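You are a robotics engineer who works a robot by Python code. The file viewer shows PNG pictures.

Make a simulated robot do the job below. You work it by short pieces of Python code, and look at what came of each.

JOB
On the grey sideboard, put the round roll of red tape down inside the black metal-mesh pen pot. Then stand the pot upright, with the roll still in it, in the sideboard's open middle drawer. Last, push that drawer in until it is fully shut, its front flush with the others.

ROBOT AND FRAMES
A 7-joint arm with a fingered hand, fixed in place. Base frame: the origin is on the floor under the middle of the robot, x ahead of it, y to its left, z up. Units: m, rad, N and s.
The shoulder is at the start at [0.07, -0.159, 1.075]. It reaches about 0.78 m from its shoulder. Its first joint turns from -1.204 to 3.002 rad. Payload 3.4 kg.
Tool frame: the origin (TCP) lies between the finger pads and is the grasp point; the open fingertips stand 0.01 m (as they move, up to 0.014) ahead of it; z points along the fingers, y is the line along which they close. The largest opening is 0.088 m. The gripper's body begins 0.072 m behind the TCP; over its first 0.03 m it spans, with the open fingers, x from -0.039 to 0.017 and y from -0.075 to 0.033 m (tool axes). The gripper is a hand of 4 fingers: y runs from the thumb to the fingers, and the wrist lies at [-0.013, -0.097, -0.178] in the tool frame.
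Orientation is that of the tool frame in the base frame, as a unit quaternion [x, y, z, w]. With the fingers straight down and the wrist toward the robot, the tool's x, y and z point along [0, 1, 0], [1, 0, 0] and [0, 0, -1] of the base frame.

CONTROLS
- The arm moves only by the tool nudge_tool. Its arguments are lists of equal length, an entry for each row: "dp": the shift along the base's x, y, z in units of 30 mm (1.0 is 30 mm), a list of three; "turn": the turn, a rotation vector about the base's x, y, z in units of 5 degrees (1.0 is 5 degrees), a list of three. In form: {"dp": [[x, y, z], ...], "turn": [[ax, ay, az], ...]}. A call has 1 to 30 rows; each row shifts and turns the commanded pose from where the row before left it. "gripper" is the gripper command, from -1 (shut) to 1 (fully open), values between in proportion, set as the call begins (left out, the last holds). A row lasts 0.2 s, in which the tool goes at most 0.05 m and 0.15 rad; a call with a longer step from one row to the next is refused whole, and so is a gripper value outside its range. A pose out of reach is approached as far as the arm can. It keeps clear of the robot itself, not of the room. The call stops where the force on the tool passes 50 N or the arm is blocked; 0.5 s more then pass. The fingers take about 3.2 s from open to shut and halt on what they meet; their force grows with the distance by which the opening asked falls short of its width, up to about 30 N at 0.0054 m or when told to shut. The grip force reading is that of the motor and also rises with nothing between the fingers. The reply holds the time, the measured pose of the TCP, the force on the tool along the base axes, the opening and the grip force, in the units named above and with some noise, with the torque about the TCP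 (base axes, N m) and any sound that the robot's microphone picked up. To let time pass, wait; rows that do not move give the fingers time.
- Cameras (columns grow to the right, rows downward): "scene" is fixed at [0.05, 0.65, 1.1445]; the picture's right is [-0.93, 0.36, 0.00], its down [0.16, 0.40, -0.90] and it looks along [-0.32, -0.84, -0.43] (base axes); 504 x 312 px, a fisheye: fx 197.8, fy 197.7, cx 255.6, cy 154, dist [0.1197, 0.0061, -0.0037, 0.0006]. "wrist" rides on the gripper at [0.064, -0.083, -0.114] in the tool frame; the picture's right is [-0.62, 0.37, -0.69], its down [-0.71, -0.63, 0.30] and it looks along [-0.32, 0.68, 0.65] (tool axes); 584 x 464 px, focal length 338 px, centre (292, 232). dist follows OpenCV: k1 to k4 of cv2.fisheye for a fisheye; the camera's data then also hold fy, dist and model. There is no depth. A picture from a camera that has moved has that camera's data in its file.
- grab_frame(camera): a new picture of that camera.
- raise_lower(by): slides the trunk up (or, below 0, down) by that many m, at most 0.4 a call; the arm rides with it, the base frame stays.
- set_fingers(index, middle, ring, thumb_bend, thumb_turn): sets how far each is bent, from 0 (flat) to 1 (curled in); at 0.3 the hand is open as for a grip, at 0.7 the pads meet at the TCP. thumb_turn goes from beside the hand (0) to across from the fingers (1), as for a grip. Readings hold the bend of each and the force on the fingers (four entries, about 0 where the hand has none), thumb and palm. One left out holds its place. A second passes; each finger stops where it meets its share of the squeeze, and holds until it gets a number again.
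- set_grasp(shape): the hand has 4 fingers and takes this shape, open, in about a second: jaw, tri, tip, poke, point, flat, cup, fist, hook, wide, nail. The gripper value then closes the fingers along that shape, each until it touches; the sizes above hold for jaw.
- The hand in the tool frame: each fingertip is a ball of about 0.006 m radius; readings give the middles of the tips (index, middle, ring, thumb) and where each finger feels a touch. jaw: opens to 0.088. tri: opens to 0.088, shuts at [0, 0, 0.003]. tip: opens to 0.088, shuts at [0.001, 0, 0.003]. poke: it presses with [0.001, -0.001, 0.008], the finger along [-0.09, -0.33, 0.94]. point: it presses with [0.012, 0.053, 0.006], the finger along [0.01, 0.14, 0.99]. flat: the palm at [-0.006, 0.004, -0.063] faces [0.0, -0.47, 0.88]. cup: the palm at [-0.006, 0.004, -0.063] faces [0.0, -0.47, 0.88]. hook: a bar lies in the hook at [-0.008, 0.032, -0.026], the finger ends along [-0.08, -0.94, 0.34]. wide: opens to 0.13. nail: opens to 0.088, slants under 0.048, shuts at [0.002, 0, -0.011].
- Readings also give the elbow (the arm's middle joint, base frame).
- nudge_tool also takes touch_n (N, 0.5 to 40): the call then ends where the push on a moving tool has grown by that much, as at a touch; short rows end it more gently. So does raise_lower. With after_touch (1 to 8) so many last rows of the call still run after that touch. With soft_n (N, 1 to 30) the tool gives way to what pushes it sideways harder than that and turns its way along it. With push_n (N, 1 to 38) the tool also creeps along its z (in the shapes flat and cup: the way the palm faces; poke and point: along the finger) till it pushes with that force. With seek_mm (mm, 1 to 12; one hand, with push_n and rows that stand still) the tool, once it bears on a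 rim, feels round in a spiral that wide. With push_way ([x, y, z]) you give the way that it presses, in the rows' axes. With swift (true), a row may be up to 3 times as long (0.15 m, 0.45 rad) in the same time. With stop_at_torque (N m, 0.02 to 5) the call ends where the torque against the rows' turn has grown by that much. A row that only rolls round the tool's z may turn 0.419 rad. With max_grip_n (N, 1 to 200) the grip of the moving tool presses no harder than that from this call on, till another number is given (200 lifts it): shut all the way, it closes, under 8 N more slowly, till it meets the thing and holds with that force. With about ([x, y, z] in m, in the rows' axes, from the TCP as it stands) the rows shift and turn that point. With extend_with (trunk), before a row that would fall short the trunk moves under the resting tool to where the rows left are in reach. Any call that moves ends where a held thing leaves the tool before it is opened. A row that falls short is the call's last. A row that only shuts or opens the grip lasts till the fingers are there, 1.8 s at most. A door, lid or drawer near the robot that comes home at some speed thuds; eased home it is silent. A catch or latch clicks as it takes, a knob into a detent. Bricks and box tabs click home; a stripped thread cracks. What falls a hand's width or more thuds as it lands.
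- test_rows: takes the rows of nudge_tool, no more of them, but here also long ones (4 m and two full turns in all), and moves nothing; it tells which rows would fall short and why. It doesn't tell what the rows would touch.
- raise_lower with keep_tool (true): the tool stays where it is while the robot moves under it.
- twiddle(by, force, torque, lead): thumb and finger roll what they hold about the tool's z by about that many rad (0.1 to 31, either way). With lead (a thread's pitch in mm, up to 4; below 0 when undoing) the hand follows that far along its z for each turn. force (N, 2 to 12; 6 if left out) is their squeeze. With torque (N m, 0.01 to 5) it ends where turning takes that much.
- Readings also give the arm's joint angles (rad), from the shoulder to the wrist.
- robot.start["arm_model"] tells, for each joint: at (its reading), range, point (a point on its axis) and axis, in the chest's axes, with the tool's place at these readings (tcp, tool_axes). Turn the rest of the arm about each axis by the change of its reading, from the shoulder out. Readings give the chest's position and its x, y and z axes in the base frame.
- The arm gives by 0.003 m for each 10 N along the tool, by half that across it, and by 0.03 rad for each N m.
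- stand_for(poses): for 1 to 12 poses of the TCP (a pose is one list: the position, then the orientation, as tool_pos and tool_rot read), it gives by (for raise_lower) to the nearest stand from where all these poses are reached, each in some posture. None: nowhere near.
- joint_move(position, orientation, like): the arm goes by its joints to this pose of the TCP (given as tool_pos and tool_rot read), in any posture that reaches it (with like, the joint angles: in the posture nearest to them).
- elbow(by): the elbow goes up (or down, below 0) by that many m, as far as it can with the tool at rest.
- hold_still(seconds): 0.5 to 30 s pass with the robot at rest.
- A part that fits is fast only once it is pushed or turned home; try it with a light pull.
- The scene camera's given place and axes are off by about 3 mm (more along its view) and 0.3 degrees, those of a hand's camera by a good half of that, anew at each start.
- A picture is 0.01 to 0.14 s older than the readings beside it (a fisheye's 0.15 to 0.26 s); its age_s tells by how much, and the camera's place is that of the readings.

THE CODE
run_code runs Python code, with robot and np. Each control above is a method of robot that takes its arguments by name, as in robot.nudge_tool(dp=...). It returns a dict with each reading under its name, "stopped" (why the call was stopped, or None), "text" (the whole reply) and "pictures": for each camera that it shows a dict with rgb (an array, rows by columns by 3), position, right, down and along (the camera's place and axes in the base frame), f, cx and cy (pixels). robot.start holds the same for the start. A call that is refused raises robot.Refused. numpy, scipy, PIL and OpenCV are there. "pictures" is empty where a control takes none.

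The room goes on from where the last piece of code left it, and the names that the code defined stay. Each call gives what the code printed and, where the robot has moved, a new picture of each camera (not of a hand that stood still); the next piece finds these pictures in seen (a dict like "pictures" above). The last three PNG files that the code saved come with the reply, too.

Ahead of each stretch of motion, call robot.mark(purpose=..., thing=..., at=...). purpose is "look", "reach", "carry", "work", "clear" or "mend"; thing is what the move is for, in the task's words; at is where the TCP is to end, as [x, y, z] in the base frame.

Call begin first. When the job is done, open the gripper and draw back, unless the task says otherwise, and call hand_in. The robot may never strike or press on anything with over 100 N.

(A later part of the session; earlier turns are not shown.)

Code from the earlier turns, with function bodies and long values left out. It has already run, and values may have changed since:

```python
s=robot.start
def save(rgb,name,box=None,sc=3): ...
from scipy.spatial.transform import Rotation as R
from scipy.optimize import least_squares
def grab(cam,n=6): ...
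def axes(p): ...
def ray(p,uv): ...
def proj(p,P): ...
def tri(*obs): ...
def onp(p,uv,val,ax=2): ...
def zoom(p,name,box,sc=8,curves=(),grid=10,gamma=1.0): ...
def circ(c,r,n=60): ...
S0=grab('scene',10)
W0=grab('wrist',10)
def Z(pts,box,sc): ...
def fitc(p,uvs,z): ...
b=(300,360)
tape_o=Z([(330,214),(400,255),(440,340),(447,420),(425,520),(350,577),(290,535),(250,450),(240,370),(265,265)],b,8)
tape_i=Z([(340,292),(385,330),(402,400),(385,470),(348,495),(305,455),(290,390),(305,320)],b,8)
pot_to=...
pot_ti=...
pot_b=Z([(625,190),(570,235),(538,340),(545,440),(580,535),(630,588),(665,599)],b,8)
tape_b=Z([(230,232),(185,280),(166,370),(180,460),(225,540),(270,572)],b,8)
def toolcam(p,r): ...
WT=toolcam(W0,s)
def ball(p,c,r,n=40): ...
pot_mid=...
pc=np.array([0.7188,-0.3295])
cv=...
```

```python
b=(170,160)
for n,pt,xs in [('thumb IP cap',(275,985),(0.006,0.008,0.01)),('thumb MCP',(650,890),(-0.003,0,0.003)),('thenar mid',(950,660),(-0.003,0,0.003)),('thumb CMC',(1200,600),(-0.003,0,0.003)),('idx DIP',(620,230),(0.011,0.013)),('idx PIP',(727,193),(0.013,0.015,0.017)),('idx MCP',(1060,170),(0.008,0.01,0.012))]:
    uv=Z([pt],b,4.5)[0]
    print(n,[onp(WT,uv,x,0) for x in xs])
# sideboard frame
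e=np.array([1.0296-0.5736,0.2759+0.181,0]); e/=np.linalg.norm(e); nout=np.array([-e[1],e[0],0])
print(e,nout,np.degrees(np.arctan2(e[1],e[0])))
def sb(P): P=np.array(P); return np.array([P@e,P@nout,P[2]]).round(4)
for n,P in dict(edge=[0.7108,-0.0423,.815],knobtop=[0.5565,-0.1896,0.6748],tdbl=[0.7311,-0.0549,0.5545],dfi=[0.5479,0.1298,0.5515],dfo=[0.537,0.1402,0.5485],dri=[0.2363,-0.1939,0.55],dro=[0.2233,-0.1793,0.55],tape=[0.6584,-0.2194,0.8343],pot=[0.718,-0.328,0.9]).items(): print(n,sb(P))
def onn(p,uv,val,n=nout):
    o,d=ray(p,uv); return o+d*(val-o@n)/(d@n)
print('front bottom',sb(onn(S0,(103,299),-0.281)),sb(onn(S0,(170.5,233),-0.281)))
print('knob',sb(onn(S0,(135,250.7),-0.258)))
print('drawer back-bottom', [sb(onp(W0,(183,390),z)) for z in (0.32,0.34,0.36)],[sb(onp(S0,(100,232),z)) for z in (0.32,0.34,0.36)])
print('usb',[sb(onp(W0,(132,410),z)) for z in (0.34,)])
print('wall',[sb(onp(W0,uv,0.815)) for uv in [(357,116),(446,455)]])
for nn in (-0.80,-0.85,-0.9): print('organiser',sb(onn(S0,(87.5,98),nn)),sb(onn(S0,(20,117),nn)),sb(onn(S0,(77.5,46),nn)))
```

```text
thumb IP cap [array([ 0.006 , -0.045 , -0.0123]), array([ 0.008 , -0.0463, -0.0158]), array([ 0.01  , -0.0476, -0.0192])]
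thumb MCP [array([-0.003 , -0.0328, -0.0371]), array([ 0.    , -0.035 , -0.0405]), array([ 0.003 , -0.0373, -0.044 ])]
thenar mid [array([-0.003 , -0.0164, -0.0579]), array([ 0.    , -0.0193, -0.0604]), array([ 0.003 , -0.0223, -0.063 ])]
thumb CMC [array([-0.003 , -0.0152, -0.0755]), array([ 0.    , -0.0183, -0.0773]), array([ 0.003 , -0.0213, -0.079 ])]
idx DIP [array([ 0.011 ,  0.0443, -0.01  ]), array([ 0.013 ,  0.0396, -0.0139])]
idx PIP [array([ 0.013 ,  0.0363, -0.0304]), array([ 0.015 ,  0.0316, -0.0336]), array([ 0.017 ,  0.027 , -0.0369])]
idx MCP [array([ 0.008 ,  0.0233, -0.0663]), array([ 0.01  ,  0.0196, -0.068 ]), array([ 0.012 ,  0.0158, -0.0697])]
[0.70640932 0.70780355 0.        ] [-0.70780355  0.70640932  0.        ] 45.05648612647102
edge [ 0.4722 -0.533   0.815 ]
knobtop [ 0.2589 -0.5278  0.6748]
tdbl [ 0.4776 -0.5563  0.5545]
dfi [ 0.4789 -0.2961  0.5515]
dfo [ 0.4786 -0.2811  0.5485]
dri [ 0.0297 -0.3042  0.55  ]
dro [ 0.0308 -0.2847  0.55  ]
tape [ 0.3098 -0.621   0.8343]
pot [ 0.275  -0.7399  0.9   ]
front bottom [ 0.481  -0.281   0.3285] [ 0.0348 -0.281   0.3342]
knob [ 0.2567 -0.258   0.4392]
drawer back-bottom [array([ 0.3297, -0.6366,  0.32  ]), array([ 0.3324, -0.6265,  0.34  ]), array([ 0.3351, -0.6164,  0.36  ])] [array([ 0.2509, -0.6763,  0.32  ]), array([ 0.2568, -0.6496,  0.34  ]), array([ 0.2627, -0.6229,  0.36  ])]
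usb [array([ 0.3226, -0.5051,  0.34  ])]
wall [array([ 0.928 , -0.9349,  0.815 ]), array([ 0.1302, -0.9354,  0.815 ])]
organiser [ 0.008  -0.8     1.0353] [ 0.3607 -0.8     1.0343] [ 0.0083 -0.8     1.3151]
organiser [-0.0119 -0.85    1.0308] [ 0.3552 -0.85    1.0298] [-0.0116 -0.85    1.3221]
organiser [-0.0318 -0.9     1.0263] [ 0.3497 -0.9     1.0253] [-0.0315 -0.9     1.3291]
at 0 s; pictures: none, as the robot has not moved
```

```python
from scipy.spatial.transform import Slerp
R0=R.from_matrix(np.array([[0,1,0],[1,0,0],[0,0,-1.]]).T)
def ori(psi,lean=0,roll=0):
    # heading psi of tool y; lean>0: fingers point outward, wrist back toward the robot
    return R.from_euler('z',psi,degrees=True)*R.from_euler('x',roll,degrees=True)*R.from_euler('y',-lean,degrees=True)*R0
last=s
def cur(): return np.array(last['tool_pos']),R.from_quat(last['tool_rot'])
def bez(P,t):
    P=[np.array(p,float) for p in P]
    while len(P)>1: P=[a+(b-a)*t for a,b in zip(P[:-1],P[1:])]
    return P[0]
def ease(n):
    t=np.linspace(0,1,n+1); return 0.5-0.5*np.cos(np.pi*t)
def path(ctrl,R1,n,p0=None,Ra=None,rspan=(0,1)):
    if p0 is None: p0,Ra=cur()
    ts=np.linspace(0,1,300); C=np.array([bez([p0]+list(ctrl),t) for t in ts])
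    L=np.r_[0,np.cumsum(np.linalg.norm(np.diff(C,axis=0),axis=1))]+ts*1e-9
    u=ease(n); P=np.c_[[np.interp(u*L[-1],L,C[:,k]) for k in range(3)]].T
    w=np.clip((np.linspace(0,1,n+1)-rspan[0])/(rspan[1]-rspan[0]),0,1); w=0.5-0.5*np.cos(np.pi*w)
    Rs=Slerp([0,1],R.concatenate([Ra,R1]))(w)
    return P,Rs
def rows(P,Rs):
    dp=(np.diff(P,axis=0)/0.03).round(4).tolist()
    tn=[(np.degrees((Rs[i+1]*Rs[i].inv()).as_rotvec())/5).round(4).tolist() for i in range(len(P)-1)]
    return dict(dp=dp,turn=tn)
def show(r):
    global last; last=r; print(r['text'])
def pose(p,Rr): return [*map(float,p),*map(float,Rr.as_quat())]
tape=np.array([0.6584,-0.2194,0.8343]); pot=np.array([0.718,-0.328,0.908])
def hd(psi): return np.array([np.cos(np.radians(psi)),np.sin(np.radians(psi)),0])
def B(ee,nn,z): return ee*e+nn*nout+np.array([0,0,z])
def test(seq):
    p0,Ra=cur(); P=np.array([p0]+[q[0] for q in seq]); Rs=R.concatenate([Ra]+[q[1] for q in seq])
    print(robot.test_rows(**rows(P,Rs))['text'])
g=tape+0.023*hd(-20)
test([(g+[0,0,0.04],ori(-20)),(g-[0,0,0.006],ori(-20)),(g+[0,0,0.12],ori(-20,20)),(pot+0.014*hd(-20)+[0,0,0.05],ori(-20,35)),(pot+0.014*hd(-20)-[0,0,0.02],ori(-20,35))])
for l in (0,4,8,12): print(l,end=' '); test([(pot+[0,0,0.04],ori(-20,25)),(pot-[0,0,0.012],ori(-20,l))])
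def camat(p,Rr):
    q=dict(WT); M=Rr.as_matrix(); q['position']=p+M@WT['position']
    for k in('right','down','along'): q[k]=M@WT[k]
    return q
for i,dz in enumerate((0.09,0.035)):
    zoom(camat(g+[0,0,dz],ori(-20)),'ab'[i]+'.png',(0,0,584,464),1.6,[circ(pot,0.039),circ([*pot[:2],.816],0.039),circ(tape,.0295),circ(tape,.0163)],grid=0)
```

```text
every row is in reach
fingertips at the last pose, as now bent (base frame): [[0.771, -0.343, 0.916], [0.768, -0.357, 0.915], [0.761, -0.369, 0.918], [0.693, -0.32, 0.86]]
0 every row is in reach
fingertips at the last pose, as now bent (base frame): [[0.765, -0.341, 0.895], [0.761, -0.354, 0.894], [0.757, -0.368, 0.897], [0.671, -0.311, 0.896]]
4 every row is in reach
fingertips at the last pose, as now bent (base frame): [[0.765, -0.341, 0.898], [0.762, -0.354, 0.898], [0.757, -0.368, 0.901], [0.671, -0.312, 0.893]]
8 every row is in reach
fingertips at the last pose, as now bent (base frame): [[0.765, -0.341, 0.902], [0.761, -0.354, 0.901], [0.756, -0.367, 0.904], [0.671, -0.312, 0.889]]
12 every row is in reach
fingertips at the last pose, as now bent (base frame): [[0.765, -0.341, 0.905], [0.761, -0.354, 0.905], [0.756, -0.367, 0.907], [0.672, -0.312, 0.886]]
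at 0 s; pictures: scene, wrist, a.png, b.png
```

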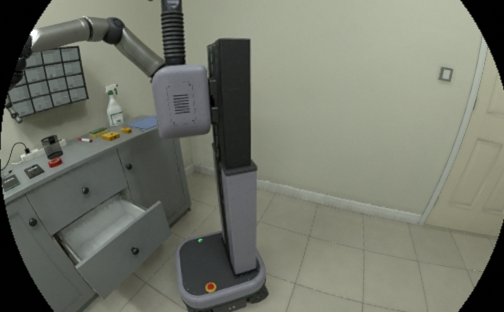

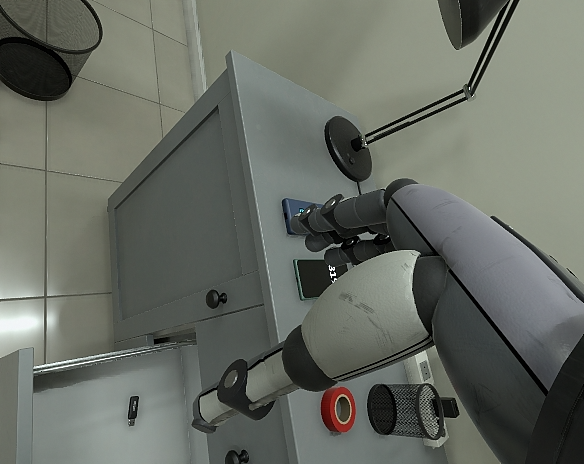

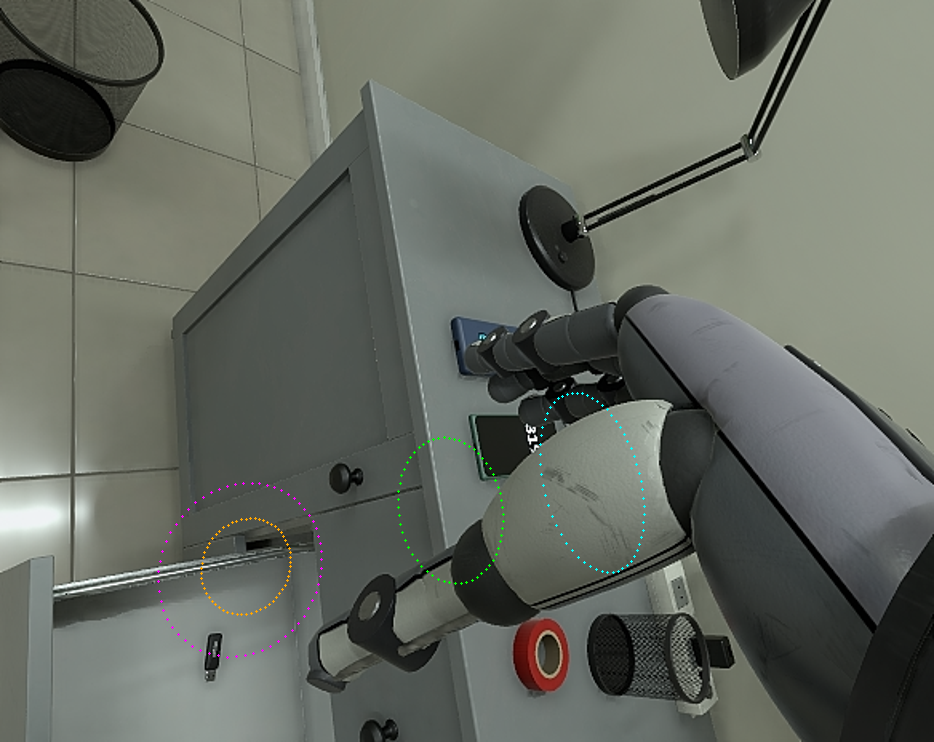

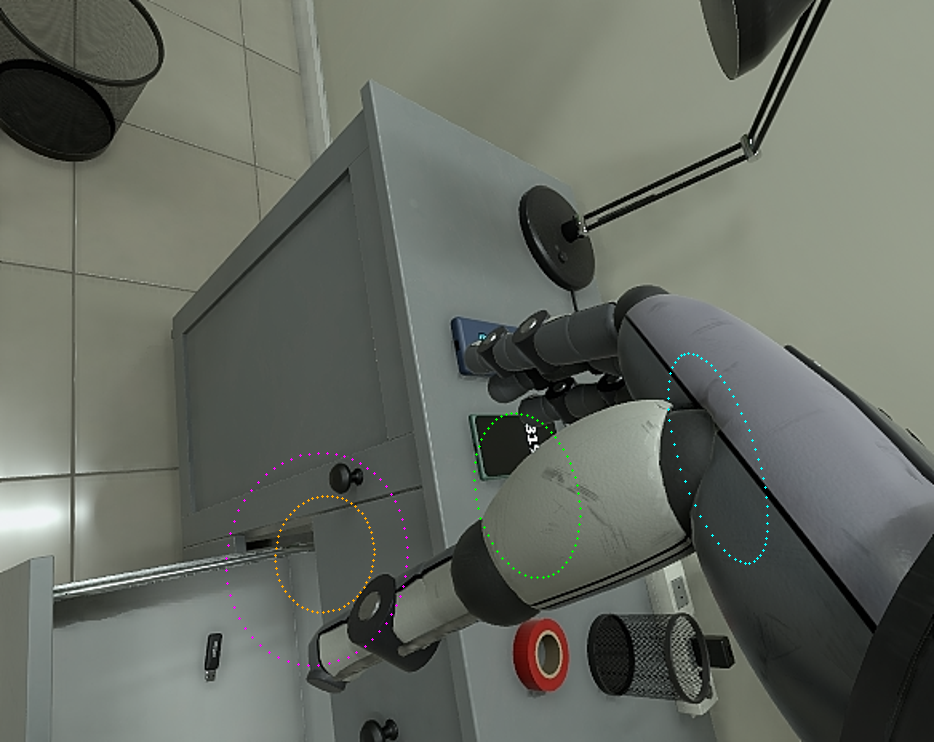

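```python
psi1=-6
g=tape+0.023*hd(psi1)
robot.mark(purpose='reach',thing='roll of red tape',at=(g-[0,0,0.005]).tolist())
show(robot.set_grasp(shape='tip'))
P,Rs=path([g+[0,0,0.16],g+[0,0,0.045]],ori(psi1),15)
show(robot.nudge_tool(**rows(P,Rs),gripper=-0.32))
r1=last; W1=grab('wrist',6); S1=grab('scene',6)
cv=[circ(pot,0.039),circ([*pot[:2],.816],0.039),circ(tape,.0295),circ(tape,.0163)]
zoom(W1,'a.png',(100,150,480,464),3.6,cv,grid=20,gamma=0.8)
zoom(S1,'b.png',(0,70,120,190),9)
```

```text
time: 0.9
tool_pos: [0.5378, 0.1092, 1.0726]
tool_rot: [0.706, 0.708, 0.0, -0.001]
force: [0.1, -0.5, -0.5]
wrist_torque: [0.03, 0.01, 0.0]
finger_gap: 0.0879
grasp_force: 0.0
shape: tip
bend: [0.31, 0.9, 0.93, 0.33, 0.97]
finger forces: [0.0, 0.0, 0.0, 0.1, 0.0, 0.0]
fingertips: [[0.0009, 0.0492, 0.0023], [-0.0074, -0.0028, -0.0351], [-0.0212, -0.0056, -0.0437], [0.0, -0.0502, 0.0011]]
joint angles: [2.484, -0.026, 0.922, 1.346, -1.1, -1.03, 1.15]
elbow: [0.2535, -0.1267, 1.2838]
trunk travel left (down, up): [-0.698, 0.142]
chest position: [0.0003, -0.0008, 1.0755]
chest axes: [[1.0, 0.0, -0.0006], [0.0, 1.0, 0.0004], [0.0006, -0.0004, 1.0]]
time: 5.0
tool_pos: [0.6815, -0.2217, 0.8795]
tool_rot: [0.743, 0.669, 0.002, 0.001]
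force: [0.0, -0.7, 0.1]
wrist_torque: [0.02, 0.01, -0.02]
finger_gap: 0.0291
grasp_force: 0.0
shape: tip
bend: [0.56, 0.93, 0.95, 0.57, 1.0]
finger forces: [0.1, 0.1, 0.1, 0.0, 0.1, 0.0]
fingertips: [[-0.0001, 0.0209, 0.0031], [-0.0065, -0.002, -0.0402], [-0.0214, -0.0063, -0.0466], [0.0002, -0.0212, 0.003]]
joint angles: [1.995, 0.499, 0.627, 1.117, -1.279, -0.585, 0.667]
elbow: [0.3097, -0.2727, 1.1605]
joints allow a turn about the tool's z of: [1.222, -0.873]
trunk travel left (down, up): [-0.698, 0.142]
chest position: [0.0008, -0.0011, 1.076]
chest axes: [[1.0, 0.0, -0.001], [0.0, 1.0, 0.0012], [0.001, -0.0012, 1.0]]
at 5 s; pictures: scene, wrist, a.png, b.png
```

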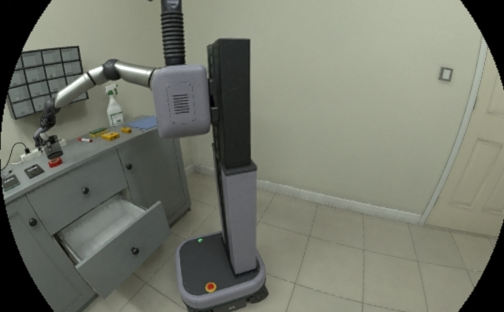

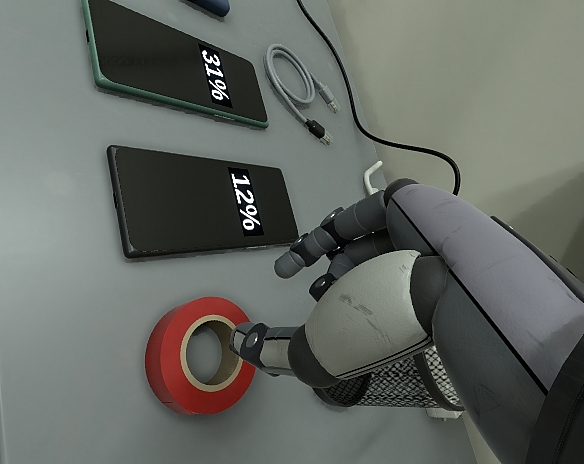

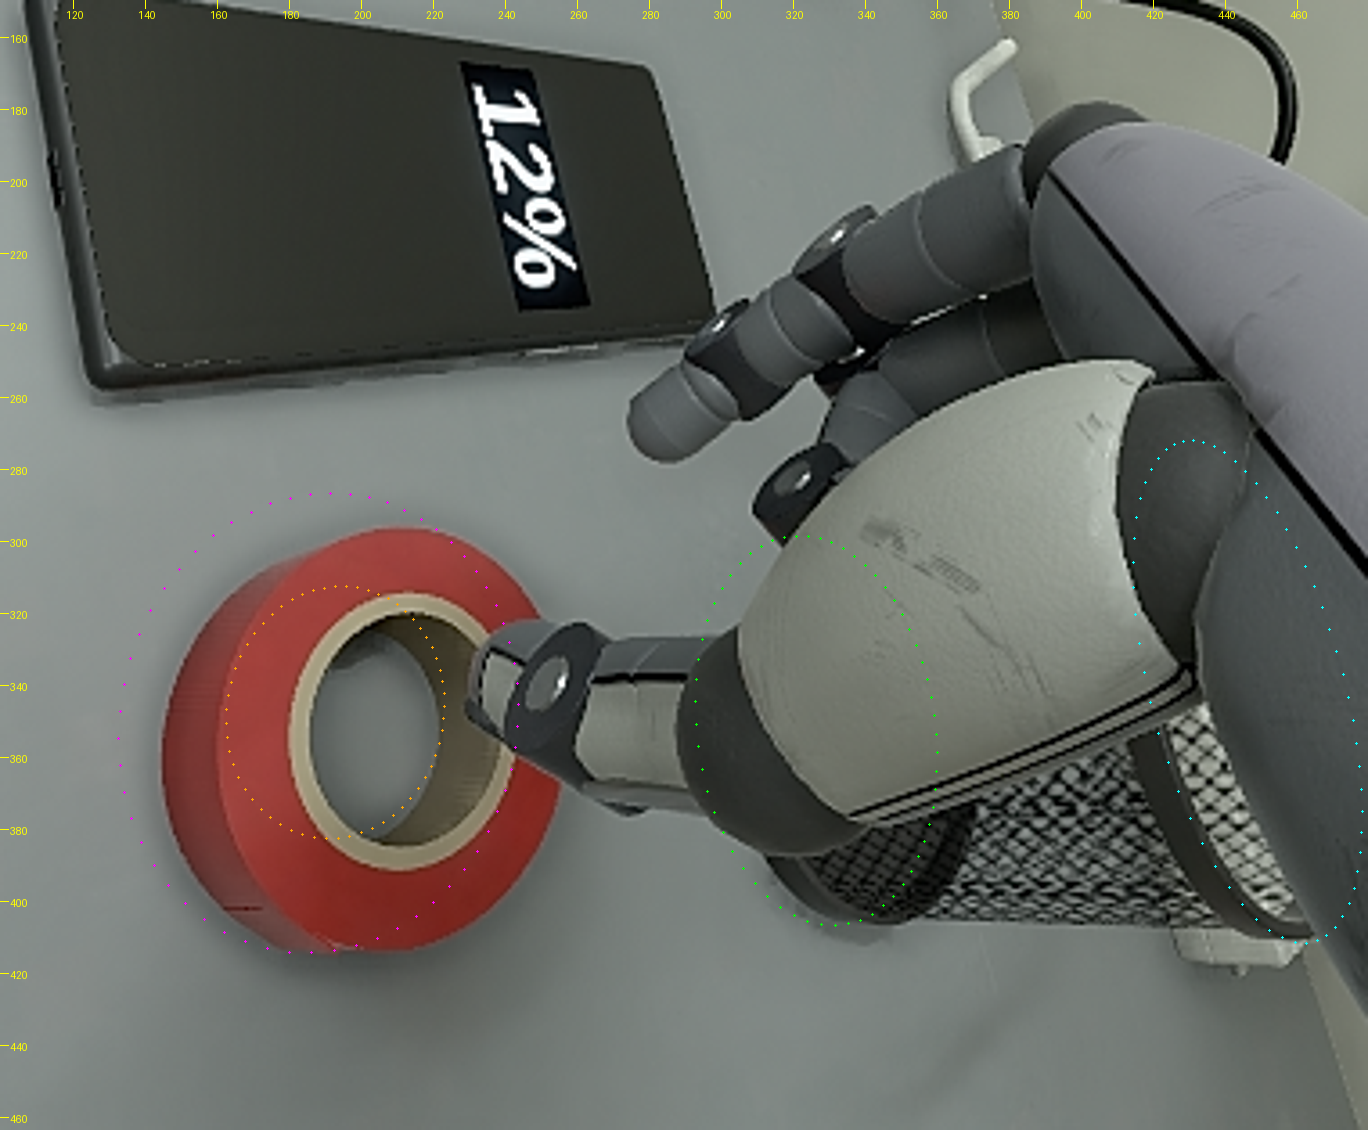

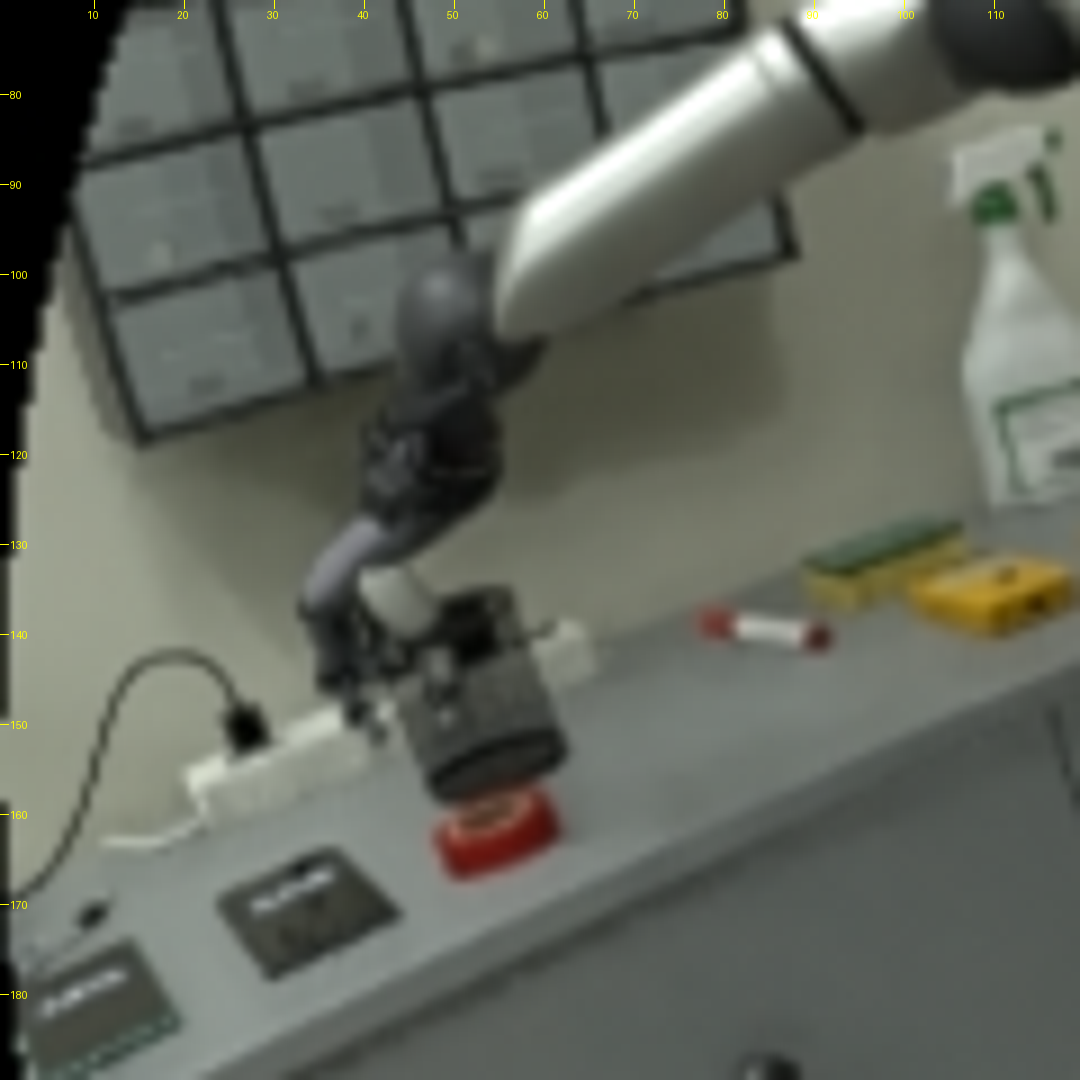

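```python
def cres(p,uvs,C):
    q=proj(p,C); out=[]
    for uv in uvs:
        d=np.linalg.norm(q-uv,axis=1); i=d.argmin(); t=q[(i+1)%len(q)]-q[i-1]; t/=np.linalg.norm(t); v=np.array(uv)-q[i]
        out.append(t[0]*v[1]-t[1]*v[0])
    return np.array(out)
b=(100,150)
t1o=Z([(400,527),(480,550),(535,610),(560,790),(520,880),(460,932),(385,950),(290,925),(235,845),(219,770),(235,670),(295,570)],b,3.6)
t1i=Z([(410,612),(460,628),(500,770),(470,835),(400,871),(340,840),(311,770),(320,685),(360,630)],b,3.6)
t1b=Z([(240,588),(190,660),(163,750),(175,840),(220,905)],b,3.6)
t1ib=Z([(400,645),(432,690),(438,740),(420,800),(385,835)],b,3.6)
def f(a):
    c=a[:3]; cb=[a[0],a[1],a[5]]
    return np.r_[cres(W0,tape_o,circ(c,a[3],400)),cres(W0,tape_i,circ(c,a[4],400)),cres(W0,tape_b,circ(cb,a[3],400)),cres(W1,t1o,circ(c,a[3],400)),cres(W1,t1i,circ(c,a[4],400)),cres(W1,t1b,circ(cb,a[3],400)),cres(W1,t1ib,circ(cb,a[4],400))]
r=least_squares(f,[0.663,-0.23,0.826,0.03,0.0165,0.807],diff_step=1e-4); print(r.x.round(4),r.fun.round(1))
print('phone corners',tri((W0,(293,259)),(W1,(85,-5))),tri((W0,(300.5,300)),(W1,(96,85))))
p1m=Z([(1148,735),(1172,800),(1210,865),(1255,915),(1295,930)],b,3.6)
p1b=Z([(766,857),(790,888),(830,914),(870,923)],b,3.6)
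def f2(a):
    return np.r_[cres(W0,pot_mid,circ(a[:3],a[3],400)),cres(W1,p1m,circ(a[:3],a[3],400)),cres(W0,pot_b,circ([a[0],a[1],a[4]],a[5],400)),cres(W1,p1b,circ([a[0],a[1],a[4]],a[5],400))]
r2=least_squares(f2,[0.724,-0.338,0.9,0.039,0.808,0.04],diff_step=1e-4); print(r2.x.round(4),r2.fun.round(1))
print({k:np.round(v,4) for k,v in toolcam(W1,r1).items() if k in('position','right','down','along')})
p,Rr=cur()
print('tips scene px',proj(S1,p+Rr.apply(np.array(r1['fingertips']))))
```

```text
[ 0.6673 -0.2391  0.8174  0.0309  0.0182  0.7975] [ 0.8  0.   0.2  0.  -0.2 -0.8 -0.9 -0.   0.6  0.9  0.  -0.6 -0.7 -1.1
 -1.2 -0.6 -0.2 -0.  -0.3  0.2 -0.1 -0.9 -1.5 -0.3  1.4  1.1  0.2 -0.3
  0.  -0.4 -1.1  1.3  0.4  0.1 -0.5  1.  -0.2 -0.2 -0.4  1.8  3.8  1.8
 -0.9 -1.3 -0.7  0.7 -1.1 -0.5 -0.3 -1.  -0.1 -0.2 -0.7 -1.  -1.8]
phone corners (array([ 0.8177, -0.0461,  0.7998]), [0.0008, 0.0008]) (array([ 0.7666, -0.0935,  0.8013]), [0.0001, 0.0001])
[ 0.7288 -0.348   0.8955  0.0394  0.8033  0.0407] [-0.3  0.2 -0.3 -0.7 -0.5 -0.3  0.4  1.2  0.8 -0.1  0.4  0.  -1.1 -0.9
  1.1 -0.1 -0.1  0.7  0.7  0.4  0.   0.1 -0.2 -0.3 -0.7  0.7]
{'position': array([ 0.0641, -0.0841, -0.1139]), 'right': array([-0.6199,  0.3694, -0.6923]), 'down': array([-0.7148, -0.6298,  0.304 ]), 'along': array([-0.3237,  0.6833,  0.6545])}
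tips scene px [[ 42.85275508 151.95845204]
 [ 44.32053924 141.57374309]
 [ 46.63484727 138.82747769]
 [ 50.35892553 150.88295468]]
at 5 s; pictures: none, as the robot has not moved
```

```python
from scipy.ndimage import map_coordinates, gaussian_filter1d
def fix(p):
    q=dict(p)
    if q.get('model')!='fisheye': q['cx']=291.5; q['cy']=231.5
    return q
W0=fix(W0);W1=fix(W1);WT=fix(WT)
def snap(p,C,feat,sign,w=4,thr=4):
    q=proj(p,C); im=feat(np.asarray(p['rgb'],float)); cen=q.mean(0); out=[]
    for i in range(len(q)):
        t=q[(i+1)%len(q)]-q[i-1]; n=np.array([t[1],-t[0]]); n/=np.linalg.norm(n)
        if n@(q[i]-cen)<0: n=-n
        ss=np.arange(-w,w+.01,.1); v=map_coordinates(im,[q[i,1]+ss*n[1],q[i,0]+ss*n[0]],order=1)
        d=sign*gaussian_filter1d(v,6,order=1)*10; k=d.argmax()
        if d[k]>thr and 3<k<len(ss)-4: out.append(q[i]+ss[k]*n)
    return out
G=lambda im:im[...,1]
c=r.x[:3]
e0=snap(W0,circ(c,0.0205),G,-1,2.5,15); e1=snap(W1,circ(c,0.0205),G,-1,4,15)
RG=lambda im:im[...,1]
o0=snap(W0,circ(c,0.031),RG,1,2.5,15); o1=snap(W1,circ(c,0.031),RG,1,4,15)
print(len(e0),len(e1),len(o0),len(o1))
def f(a): return np.r_[cres(W0,e0,circ(a[:3],a[3],600)),cres(W1,e1,circ(a[:3],a[3],600)),cres(W0,o0,circ(a[:3],a[4],600)),cres(W1,o1,circ(a[:3],a[4],600))]
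rr=least_squares(f,[*c,0.0205,0.031],diff_step=1e-4,loss='soft_l1',f_scale=0.3); print(rr.x.round(4),np.median(np.abs(rr.fun)))
for z in (0.815,0.82,0.825): print(z,fitc(W0,e0,z),fitc(W1,e1,z))
WT1=toolcam(W1,r1)
zoom(WT1,'a.png',(215,225,335,385),8,[ball(WT1,c_,0.006) for c_ in r1['fingertips']],gamma=0.7)
c=rr.x[:3]
cv=[circ(c,rr.x[3]),circ(c,rr.x[4]),circ(c-[0,0,0.019],rr.x[4])]
zoom(W1,'b.png',(130,280,280,430),7,cv)
zoom(W0,'c.png',(310,375,370,440),14,cv)
```

```text
60 57 38 30
[ 0.6674 -0.2388  0.8179  0.0204  0.031 ] 0.1086749446961493
0.815 (array([ 0.6692, -0.2423,  0.0209]), np.float64(0.0006)) (array([ 0.6683, -0.2401,  0.0206]), np.float64(0.0023))
0.82 (array([ 0.6663, -0.2367,  0.0206]), np.float64(0.0006)) (array([ 0.6665, -0.2376,  0.0201]), np.float64(0.0022))
0.825 (array([ 0.6634, -0.2311,  0.0203]), np.float64(0.0006)) (array([ 0.6647, -0.235 ,  0.0195]), np.float64(0.0022))
at 5 s; pictures: a.png, b.png, c.png
```

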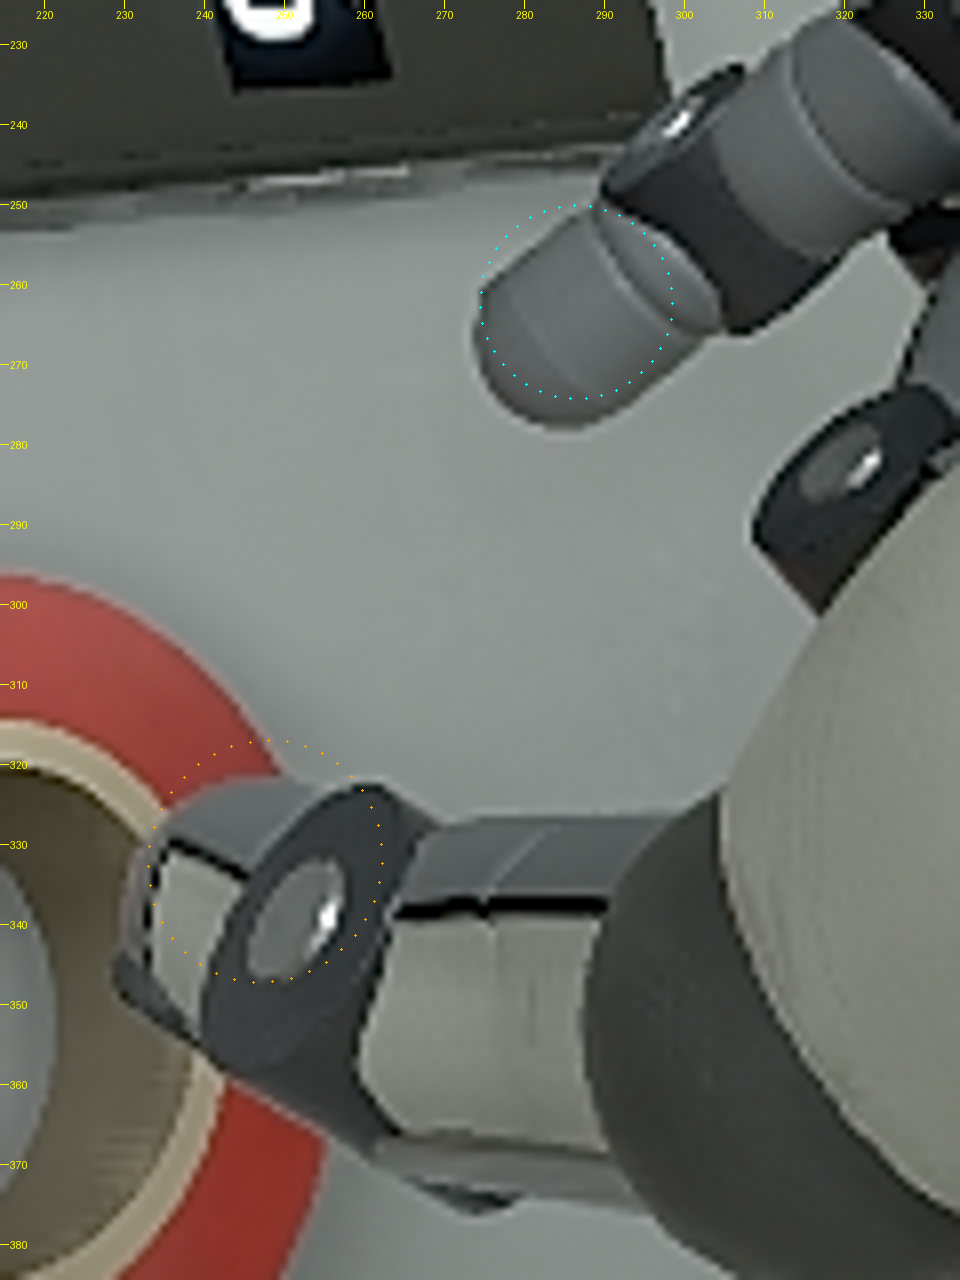

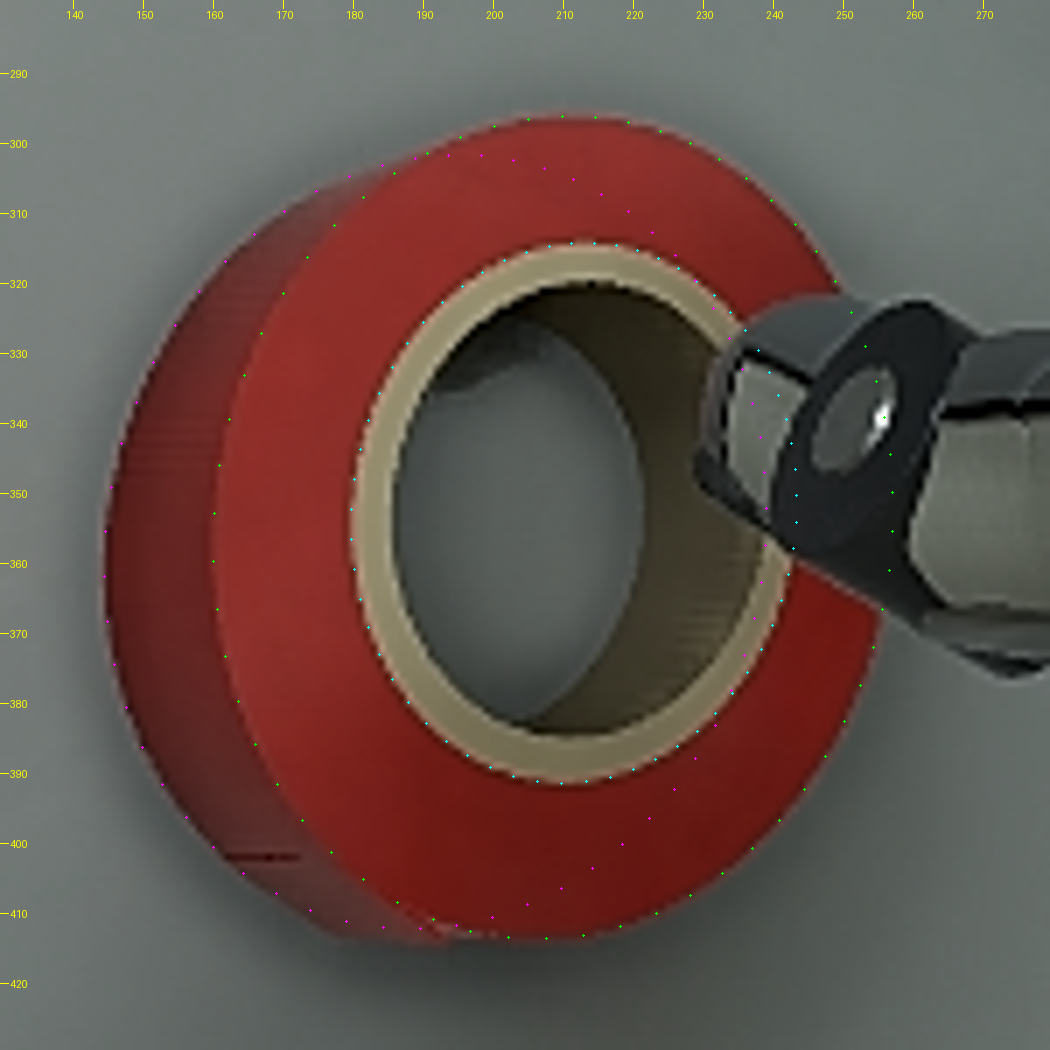

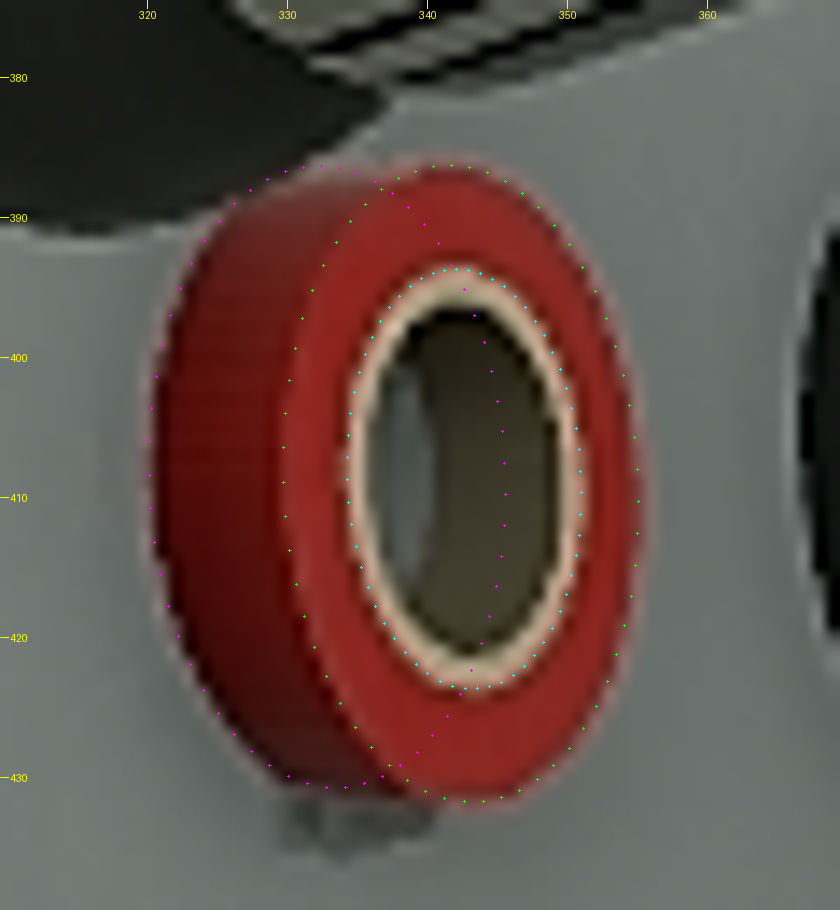

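```python
def grab(cam,n=8):
    rs=[robot.grab_frame(camera=cam) for i in range(n)]; ps=[r['pictures'][cam] for r in rs]
    q=fix(ps[-1])
    for k in('rgb','position','right','down','along'): q[k]=np.mean([np.asarray(p[k],float) for p in ps],0)
    if 'tool_pos' in rs[0]:
        q['tool_pos']=np.mean([r['tool_pos'] for r in rs],0); q['tool_rot']=R.from_quat([r['tool_rot'] for r in rs]).mean().as_quat()
    return q
W1=grab('wrist',12); print(W1.get('tool_pos'),W1['position'])
rr=least_squares(f,rr.x,diff_step=1e-4,loss='soft_l1',f_scale=0.3); print(rr.x.round(4))
tape=rr.x[:3].copy()
psi1=-8
g=tape+0.0242*hd(psi1); g[2]=tape[2]-0.0045
P,Rs=path([g+[0,0,0.04],g],ori(psi1,-7),7,rspan=(0,0.75))
t=robot.test_rows(**rows(P,Rs))['text']; print(t)
if t.startswith('every') and abs(g[2]-0.8135)<0.003:
    robot.mark(purpose='reach',thing='roll of red tape',at=g.tolist())
    show(robot.nudge_tool(**rows(P,Rs)))
    W2=grab('wrist'); r2_=last
    zoom(W2,'a.png',(150,210,380,440),5,[circ(tape,0.0204),circ(tape,0.031)])
```

```text
None [ 0.6041 -0.1493  0.9932]
[ 0.6674 -0.2388  0.8179  0.0204  0.031 ]
every row is in reach
fingertips at the last pose, as now bent (base frame): [[0.711, -0.246, 0.808], [0.692, -0.25, 0.854], [0.688, -0.263, 0.86], [0.67, -0.24, 0.813]]
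time: 6.8
tool_pos: [0.6901, -0.2428, 0.8139]
tool_rot: [0.754, 0.654, -0.041, -0.046]
force: [0.0, -1.0, -0.2]
wrist_torque: [-0.01, 0.02, -0.03]
finger_gap: 0.0291
grasp_force: 0.0
shape: tip
bend: [0.56, 0.93, 0.95, 0.57, 1.0]
finger forces: [0.0, 0.1, 0.0, 0.1, 0.0, 0.0]
fingertips: [[-0.0001, 0.0209, 0.0031], [-0.0065, -0.002, -0.0402], [-0.0214, -0.0063, -0.0466], [0.0002, -0.0212, 0.003]]
joint angles: [1.705, 0.412, 0.756, 0.71, -1.073, -0.71, 0.372]
elbow: [0.3345, -0.2543, 1.0902]
joints allow a turn about the tool's z of: [0.698, -0.349]
trunk travel left (down, up): [-0.698, 0.142]
chest position: [0.001, -0.0011, 1.076]
chest axes: [[1.0, 0.0, -0.0012], [0.0, 1.0, 0.0012], [0.0012, -0.0012, 1.0]]
at 7 s; pictures: scene, wrist, a.png
```

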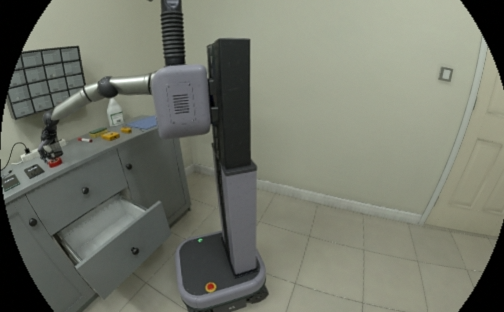

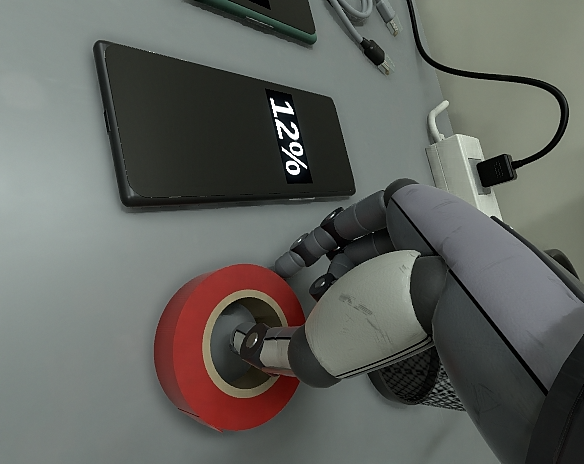

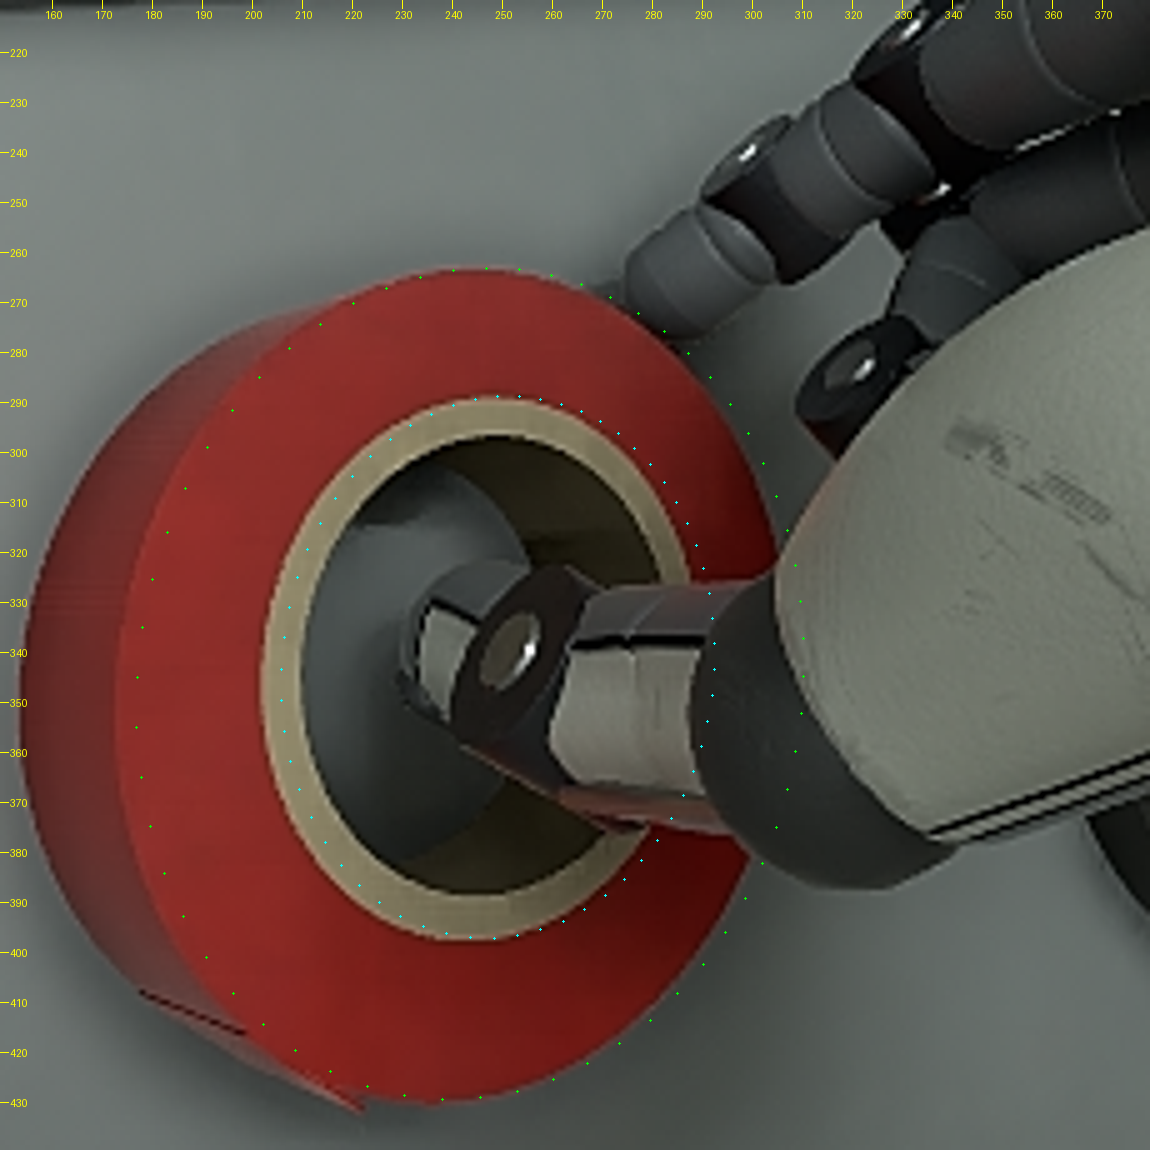

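```python
tc=[toolcam(W0,s),toolcam(W1,r1),toolcam(W2,r2_)]
CAM={k:np.mean([t[k] for t in tc],0) for k in('position','right','down','along')}; print(CAM)
def TT(W):
    q=dict(W); q.update(CAM); return q
def ring(c,rv,r,n=60,dz=0):
    a=np.linspace(0,2*np.pi,n,endpoint=False)
    return np.array(c)+R.from_rotvec([rv[0],rv[1],0]).apply(np.c_[r*np.cos(a),r*np.sin(a),np.full(n,dz)])
def fit_tape(W,x0,ws=(8,4,3)):
    T=TT(W); x=np.array(x0,float)
    for w in ws:
        ei=snap(T,ring(x[:3],x[3:],0.0204),G,-1,w,10); eo=snap(T,ring(x[:3],x[3:],0.031),G,1,w,8)
        ff=lambda a:np.r_[cres(T,ei,ring(a[:3],a[3:],0.0204,600)),cres(T,eo,ring(a[:3],a[3:],0.031,600))]
        o=least_squares(ff,x,loss='cauchy',f_scale=0.5,x_scale=[1e-3]*3+[.03]*2); x=o.x
    print('tape in tool',x[:3].round(4),np.degrees(x[3:]).round(1),len(ei),len(eo),np.median(np.abs(o.fun)).round(2))
    return x
xt=fit_tape(W2,[0.001,-0.024,-0.001,np.radians(-7),0])
p,Rr=cur(); print(p+Rr.apply(xt[:3]), Rr.apply(R.from_rotvec([*xt[3:],0]).apply([0,0,-1])))
```

```text
{'position': array([ 0.06481062, -0.08317225, -0.11380019]), 'right': array([-0.62064758,  0.36852746, -0.69206363]), 'down': array([-0.71360893, -0.63121538,  0.3038376 ]), 'along': array([-0.32490856,  0.68248062,  0.65476446])}
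tape in tool [ 0.0005 -0.025  -0.0012] [-7.1  0.2] 56 38 0.11
[ 0.66571455 -0.23879144  0.81819617] [-0.00152655 -0.00216487  0.99999649]
at 7 s; pictures: none, as the robot has not moved
```

```python
show(robot.nudge_tool(dp=[[0,0,0]],turn=[[0,0,0]],gripper=-1,max_grip_n=12))
W3=grab('wrist',4); r3=last
xt=fit_tape(W3,xt)
```

```text
time: 8.4
tool_pos: [0.6902, -0.243, 0.8139]
tool_rot: [0.754, 0.654, -0.042, -0.046]
force: [-0.2, 0.6, 0.6]
mean force: [-0.03, 0.06, -0.08]
wrist_torque: [0.03, -0.02, 0.01]
finger_gap: 0.0074
grasp_force: 11.9
shape: tip
bend: [0.65, 0.97, 0.98, 0.66, 1.0]
finger forces: [11.4, 0.1, 0.0, 0.1, 11.5, 0.0]
fingertips: [[0.0012, 0.0094, 0.0045], [-0.0072, -0.0032, -0.0438], [-0.0208, -0.006, -0.0494], [0.0, -0.0099, 0.0016]]
touch: [[0.0012, 0.0073, 0.0047], -, -, [-0.0005, -0.0057, 0.002]]
joint angles: [1.705, 0.412, 0.754, 0.71, -1.073, -0.709, 0.374]
elbow: [0.3345, -0.2543, 1.0902]
joints allow a turn about the tool's z of: [0.698, -0.349]
trunk travel left (down, up): [-0.698, 0.142]
chest position: [0.001, -0.0011, 1.076]
chest axes: [[1.0, 0.0, -0.0012], [0.0, 1.0, 0.0012], [0.0012, -0.0012, 1.0]]
tape in tool [ 0.0007 -0.0247 -0.0034] [-2.9 -0.4] 56 38 0.11
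at 8 s; pictures: scene, wrist
```

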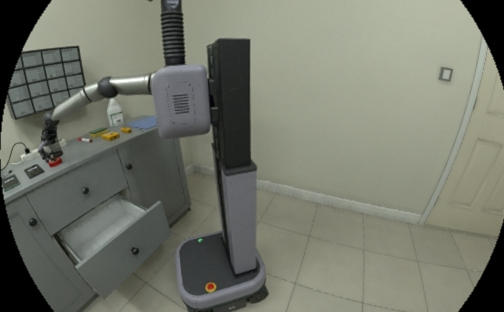

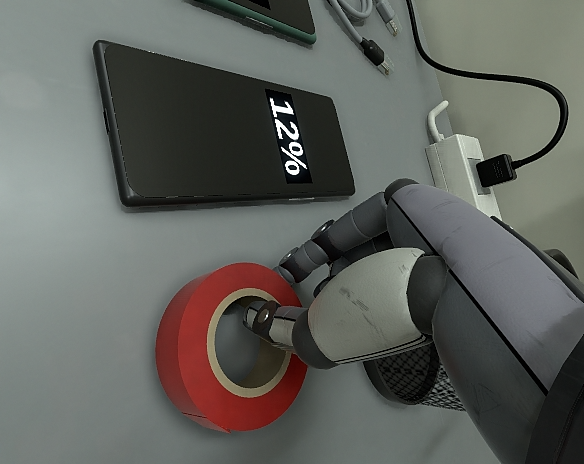

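```python
pot=np.array([0.7285,-0.348,0.8955])
print('wall',[sb(onp(W0,uv,0.80)) for uv in [(357,116),(446,455)]],[sb(onp(W1,uv,0.80)) for uv in [(378,160),(470,445)]])
print('edge',[sb(onp(W0,uv,0.80)) for uv in [(231,50.5),(254,200),(297,456)]])
def camat(p,Rr,W=None):
    q=TT(W if W is not None else W3); M=Rr.as_matrix(); q['position']=p+M@CAM['position']
    for k in('right','down','along'): q[k]=M@CAM[k]
    return q
org=[]
for nn in (-0.78,-0.88):
    a=onn(S1,(15.5+1.3,119+1),nn); print(sb(a))
    org.append(np.r_[[a-e*t for t in np.linspace(0,.35,50)],[a+[0,0,t] for t in np.linspace(0,.28,50)],[a-nout*t for t in np.linspace(0,0.955+nn,30)]])
p,Rr=cur()
hov=pot+0.016*hd(-20); hov[2]=0.957
for nm,(pp,RR) in zip('abc',[(np.array([0.695,-0.262,0.93]),ori(-16,24)),(np.array([0.705,-0.30,0.96]),ori(-20,31)),(hov,ori(-20,31))]):
    zoom(camat(pp,RR),nm+'.png',(0,0,584,464),1.5,[circ(pot,0.039),circ([*pot[:2],.8],0.04)]+org,grid=0)
```

```text
wall [array([ 0.9466, -0.9668,  0.8   ]), array([ 0.1159, -0.9668,  0.8   ])] [array([ 0.4702, -0.9653,  0.8   ]), array([ 0.099 , -0.9619,  0.8   ])]
edge [array([ 0.9413, -0.5484,  0.8   ]), array([ 0.6422, -0.5454,  0.8   ]), array([ 0.2694, -0.5481,  0.8   ])]
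[ 0.3804 -0.78    1.0279]
[ 0.3708 -0.88    1.0182]
at 8 s; pictures: a.png, b.png, c.png
```

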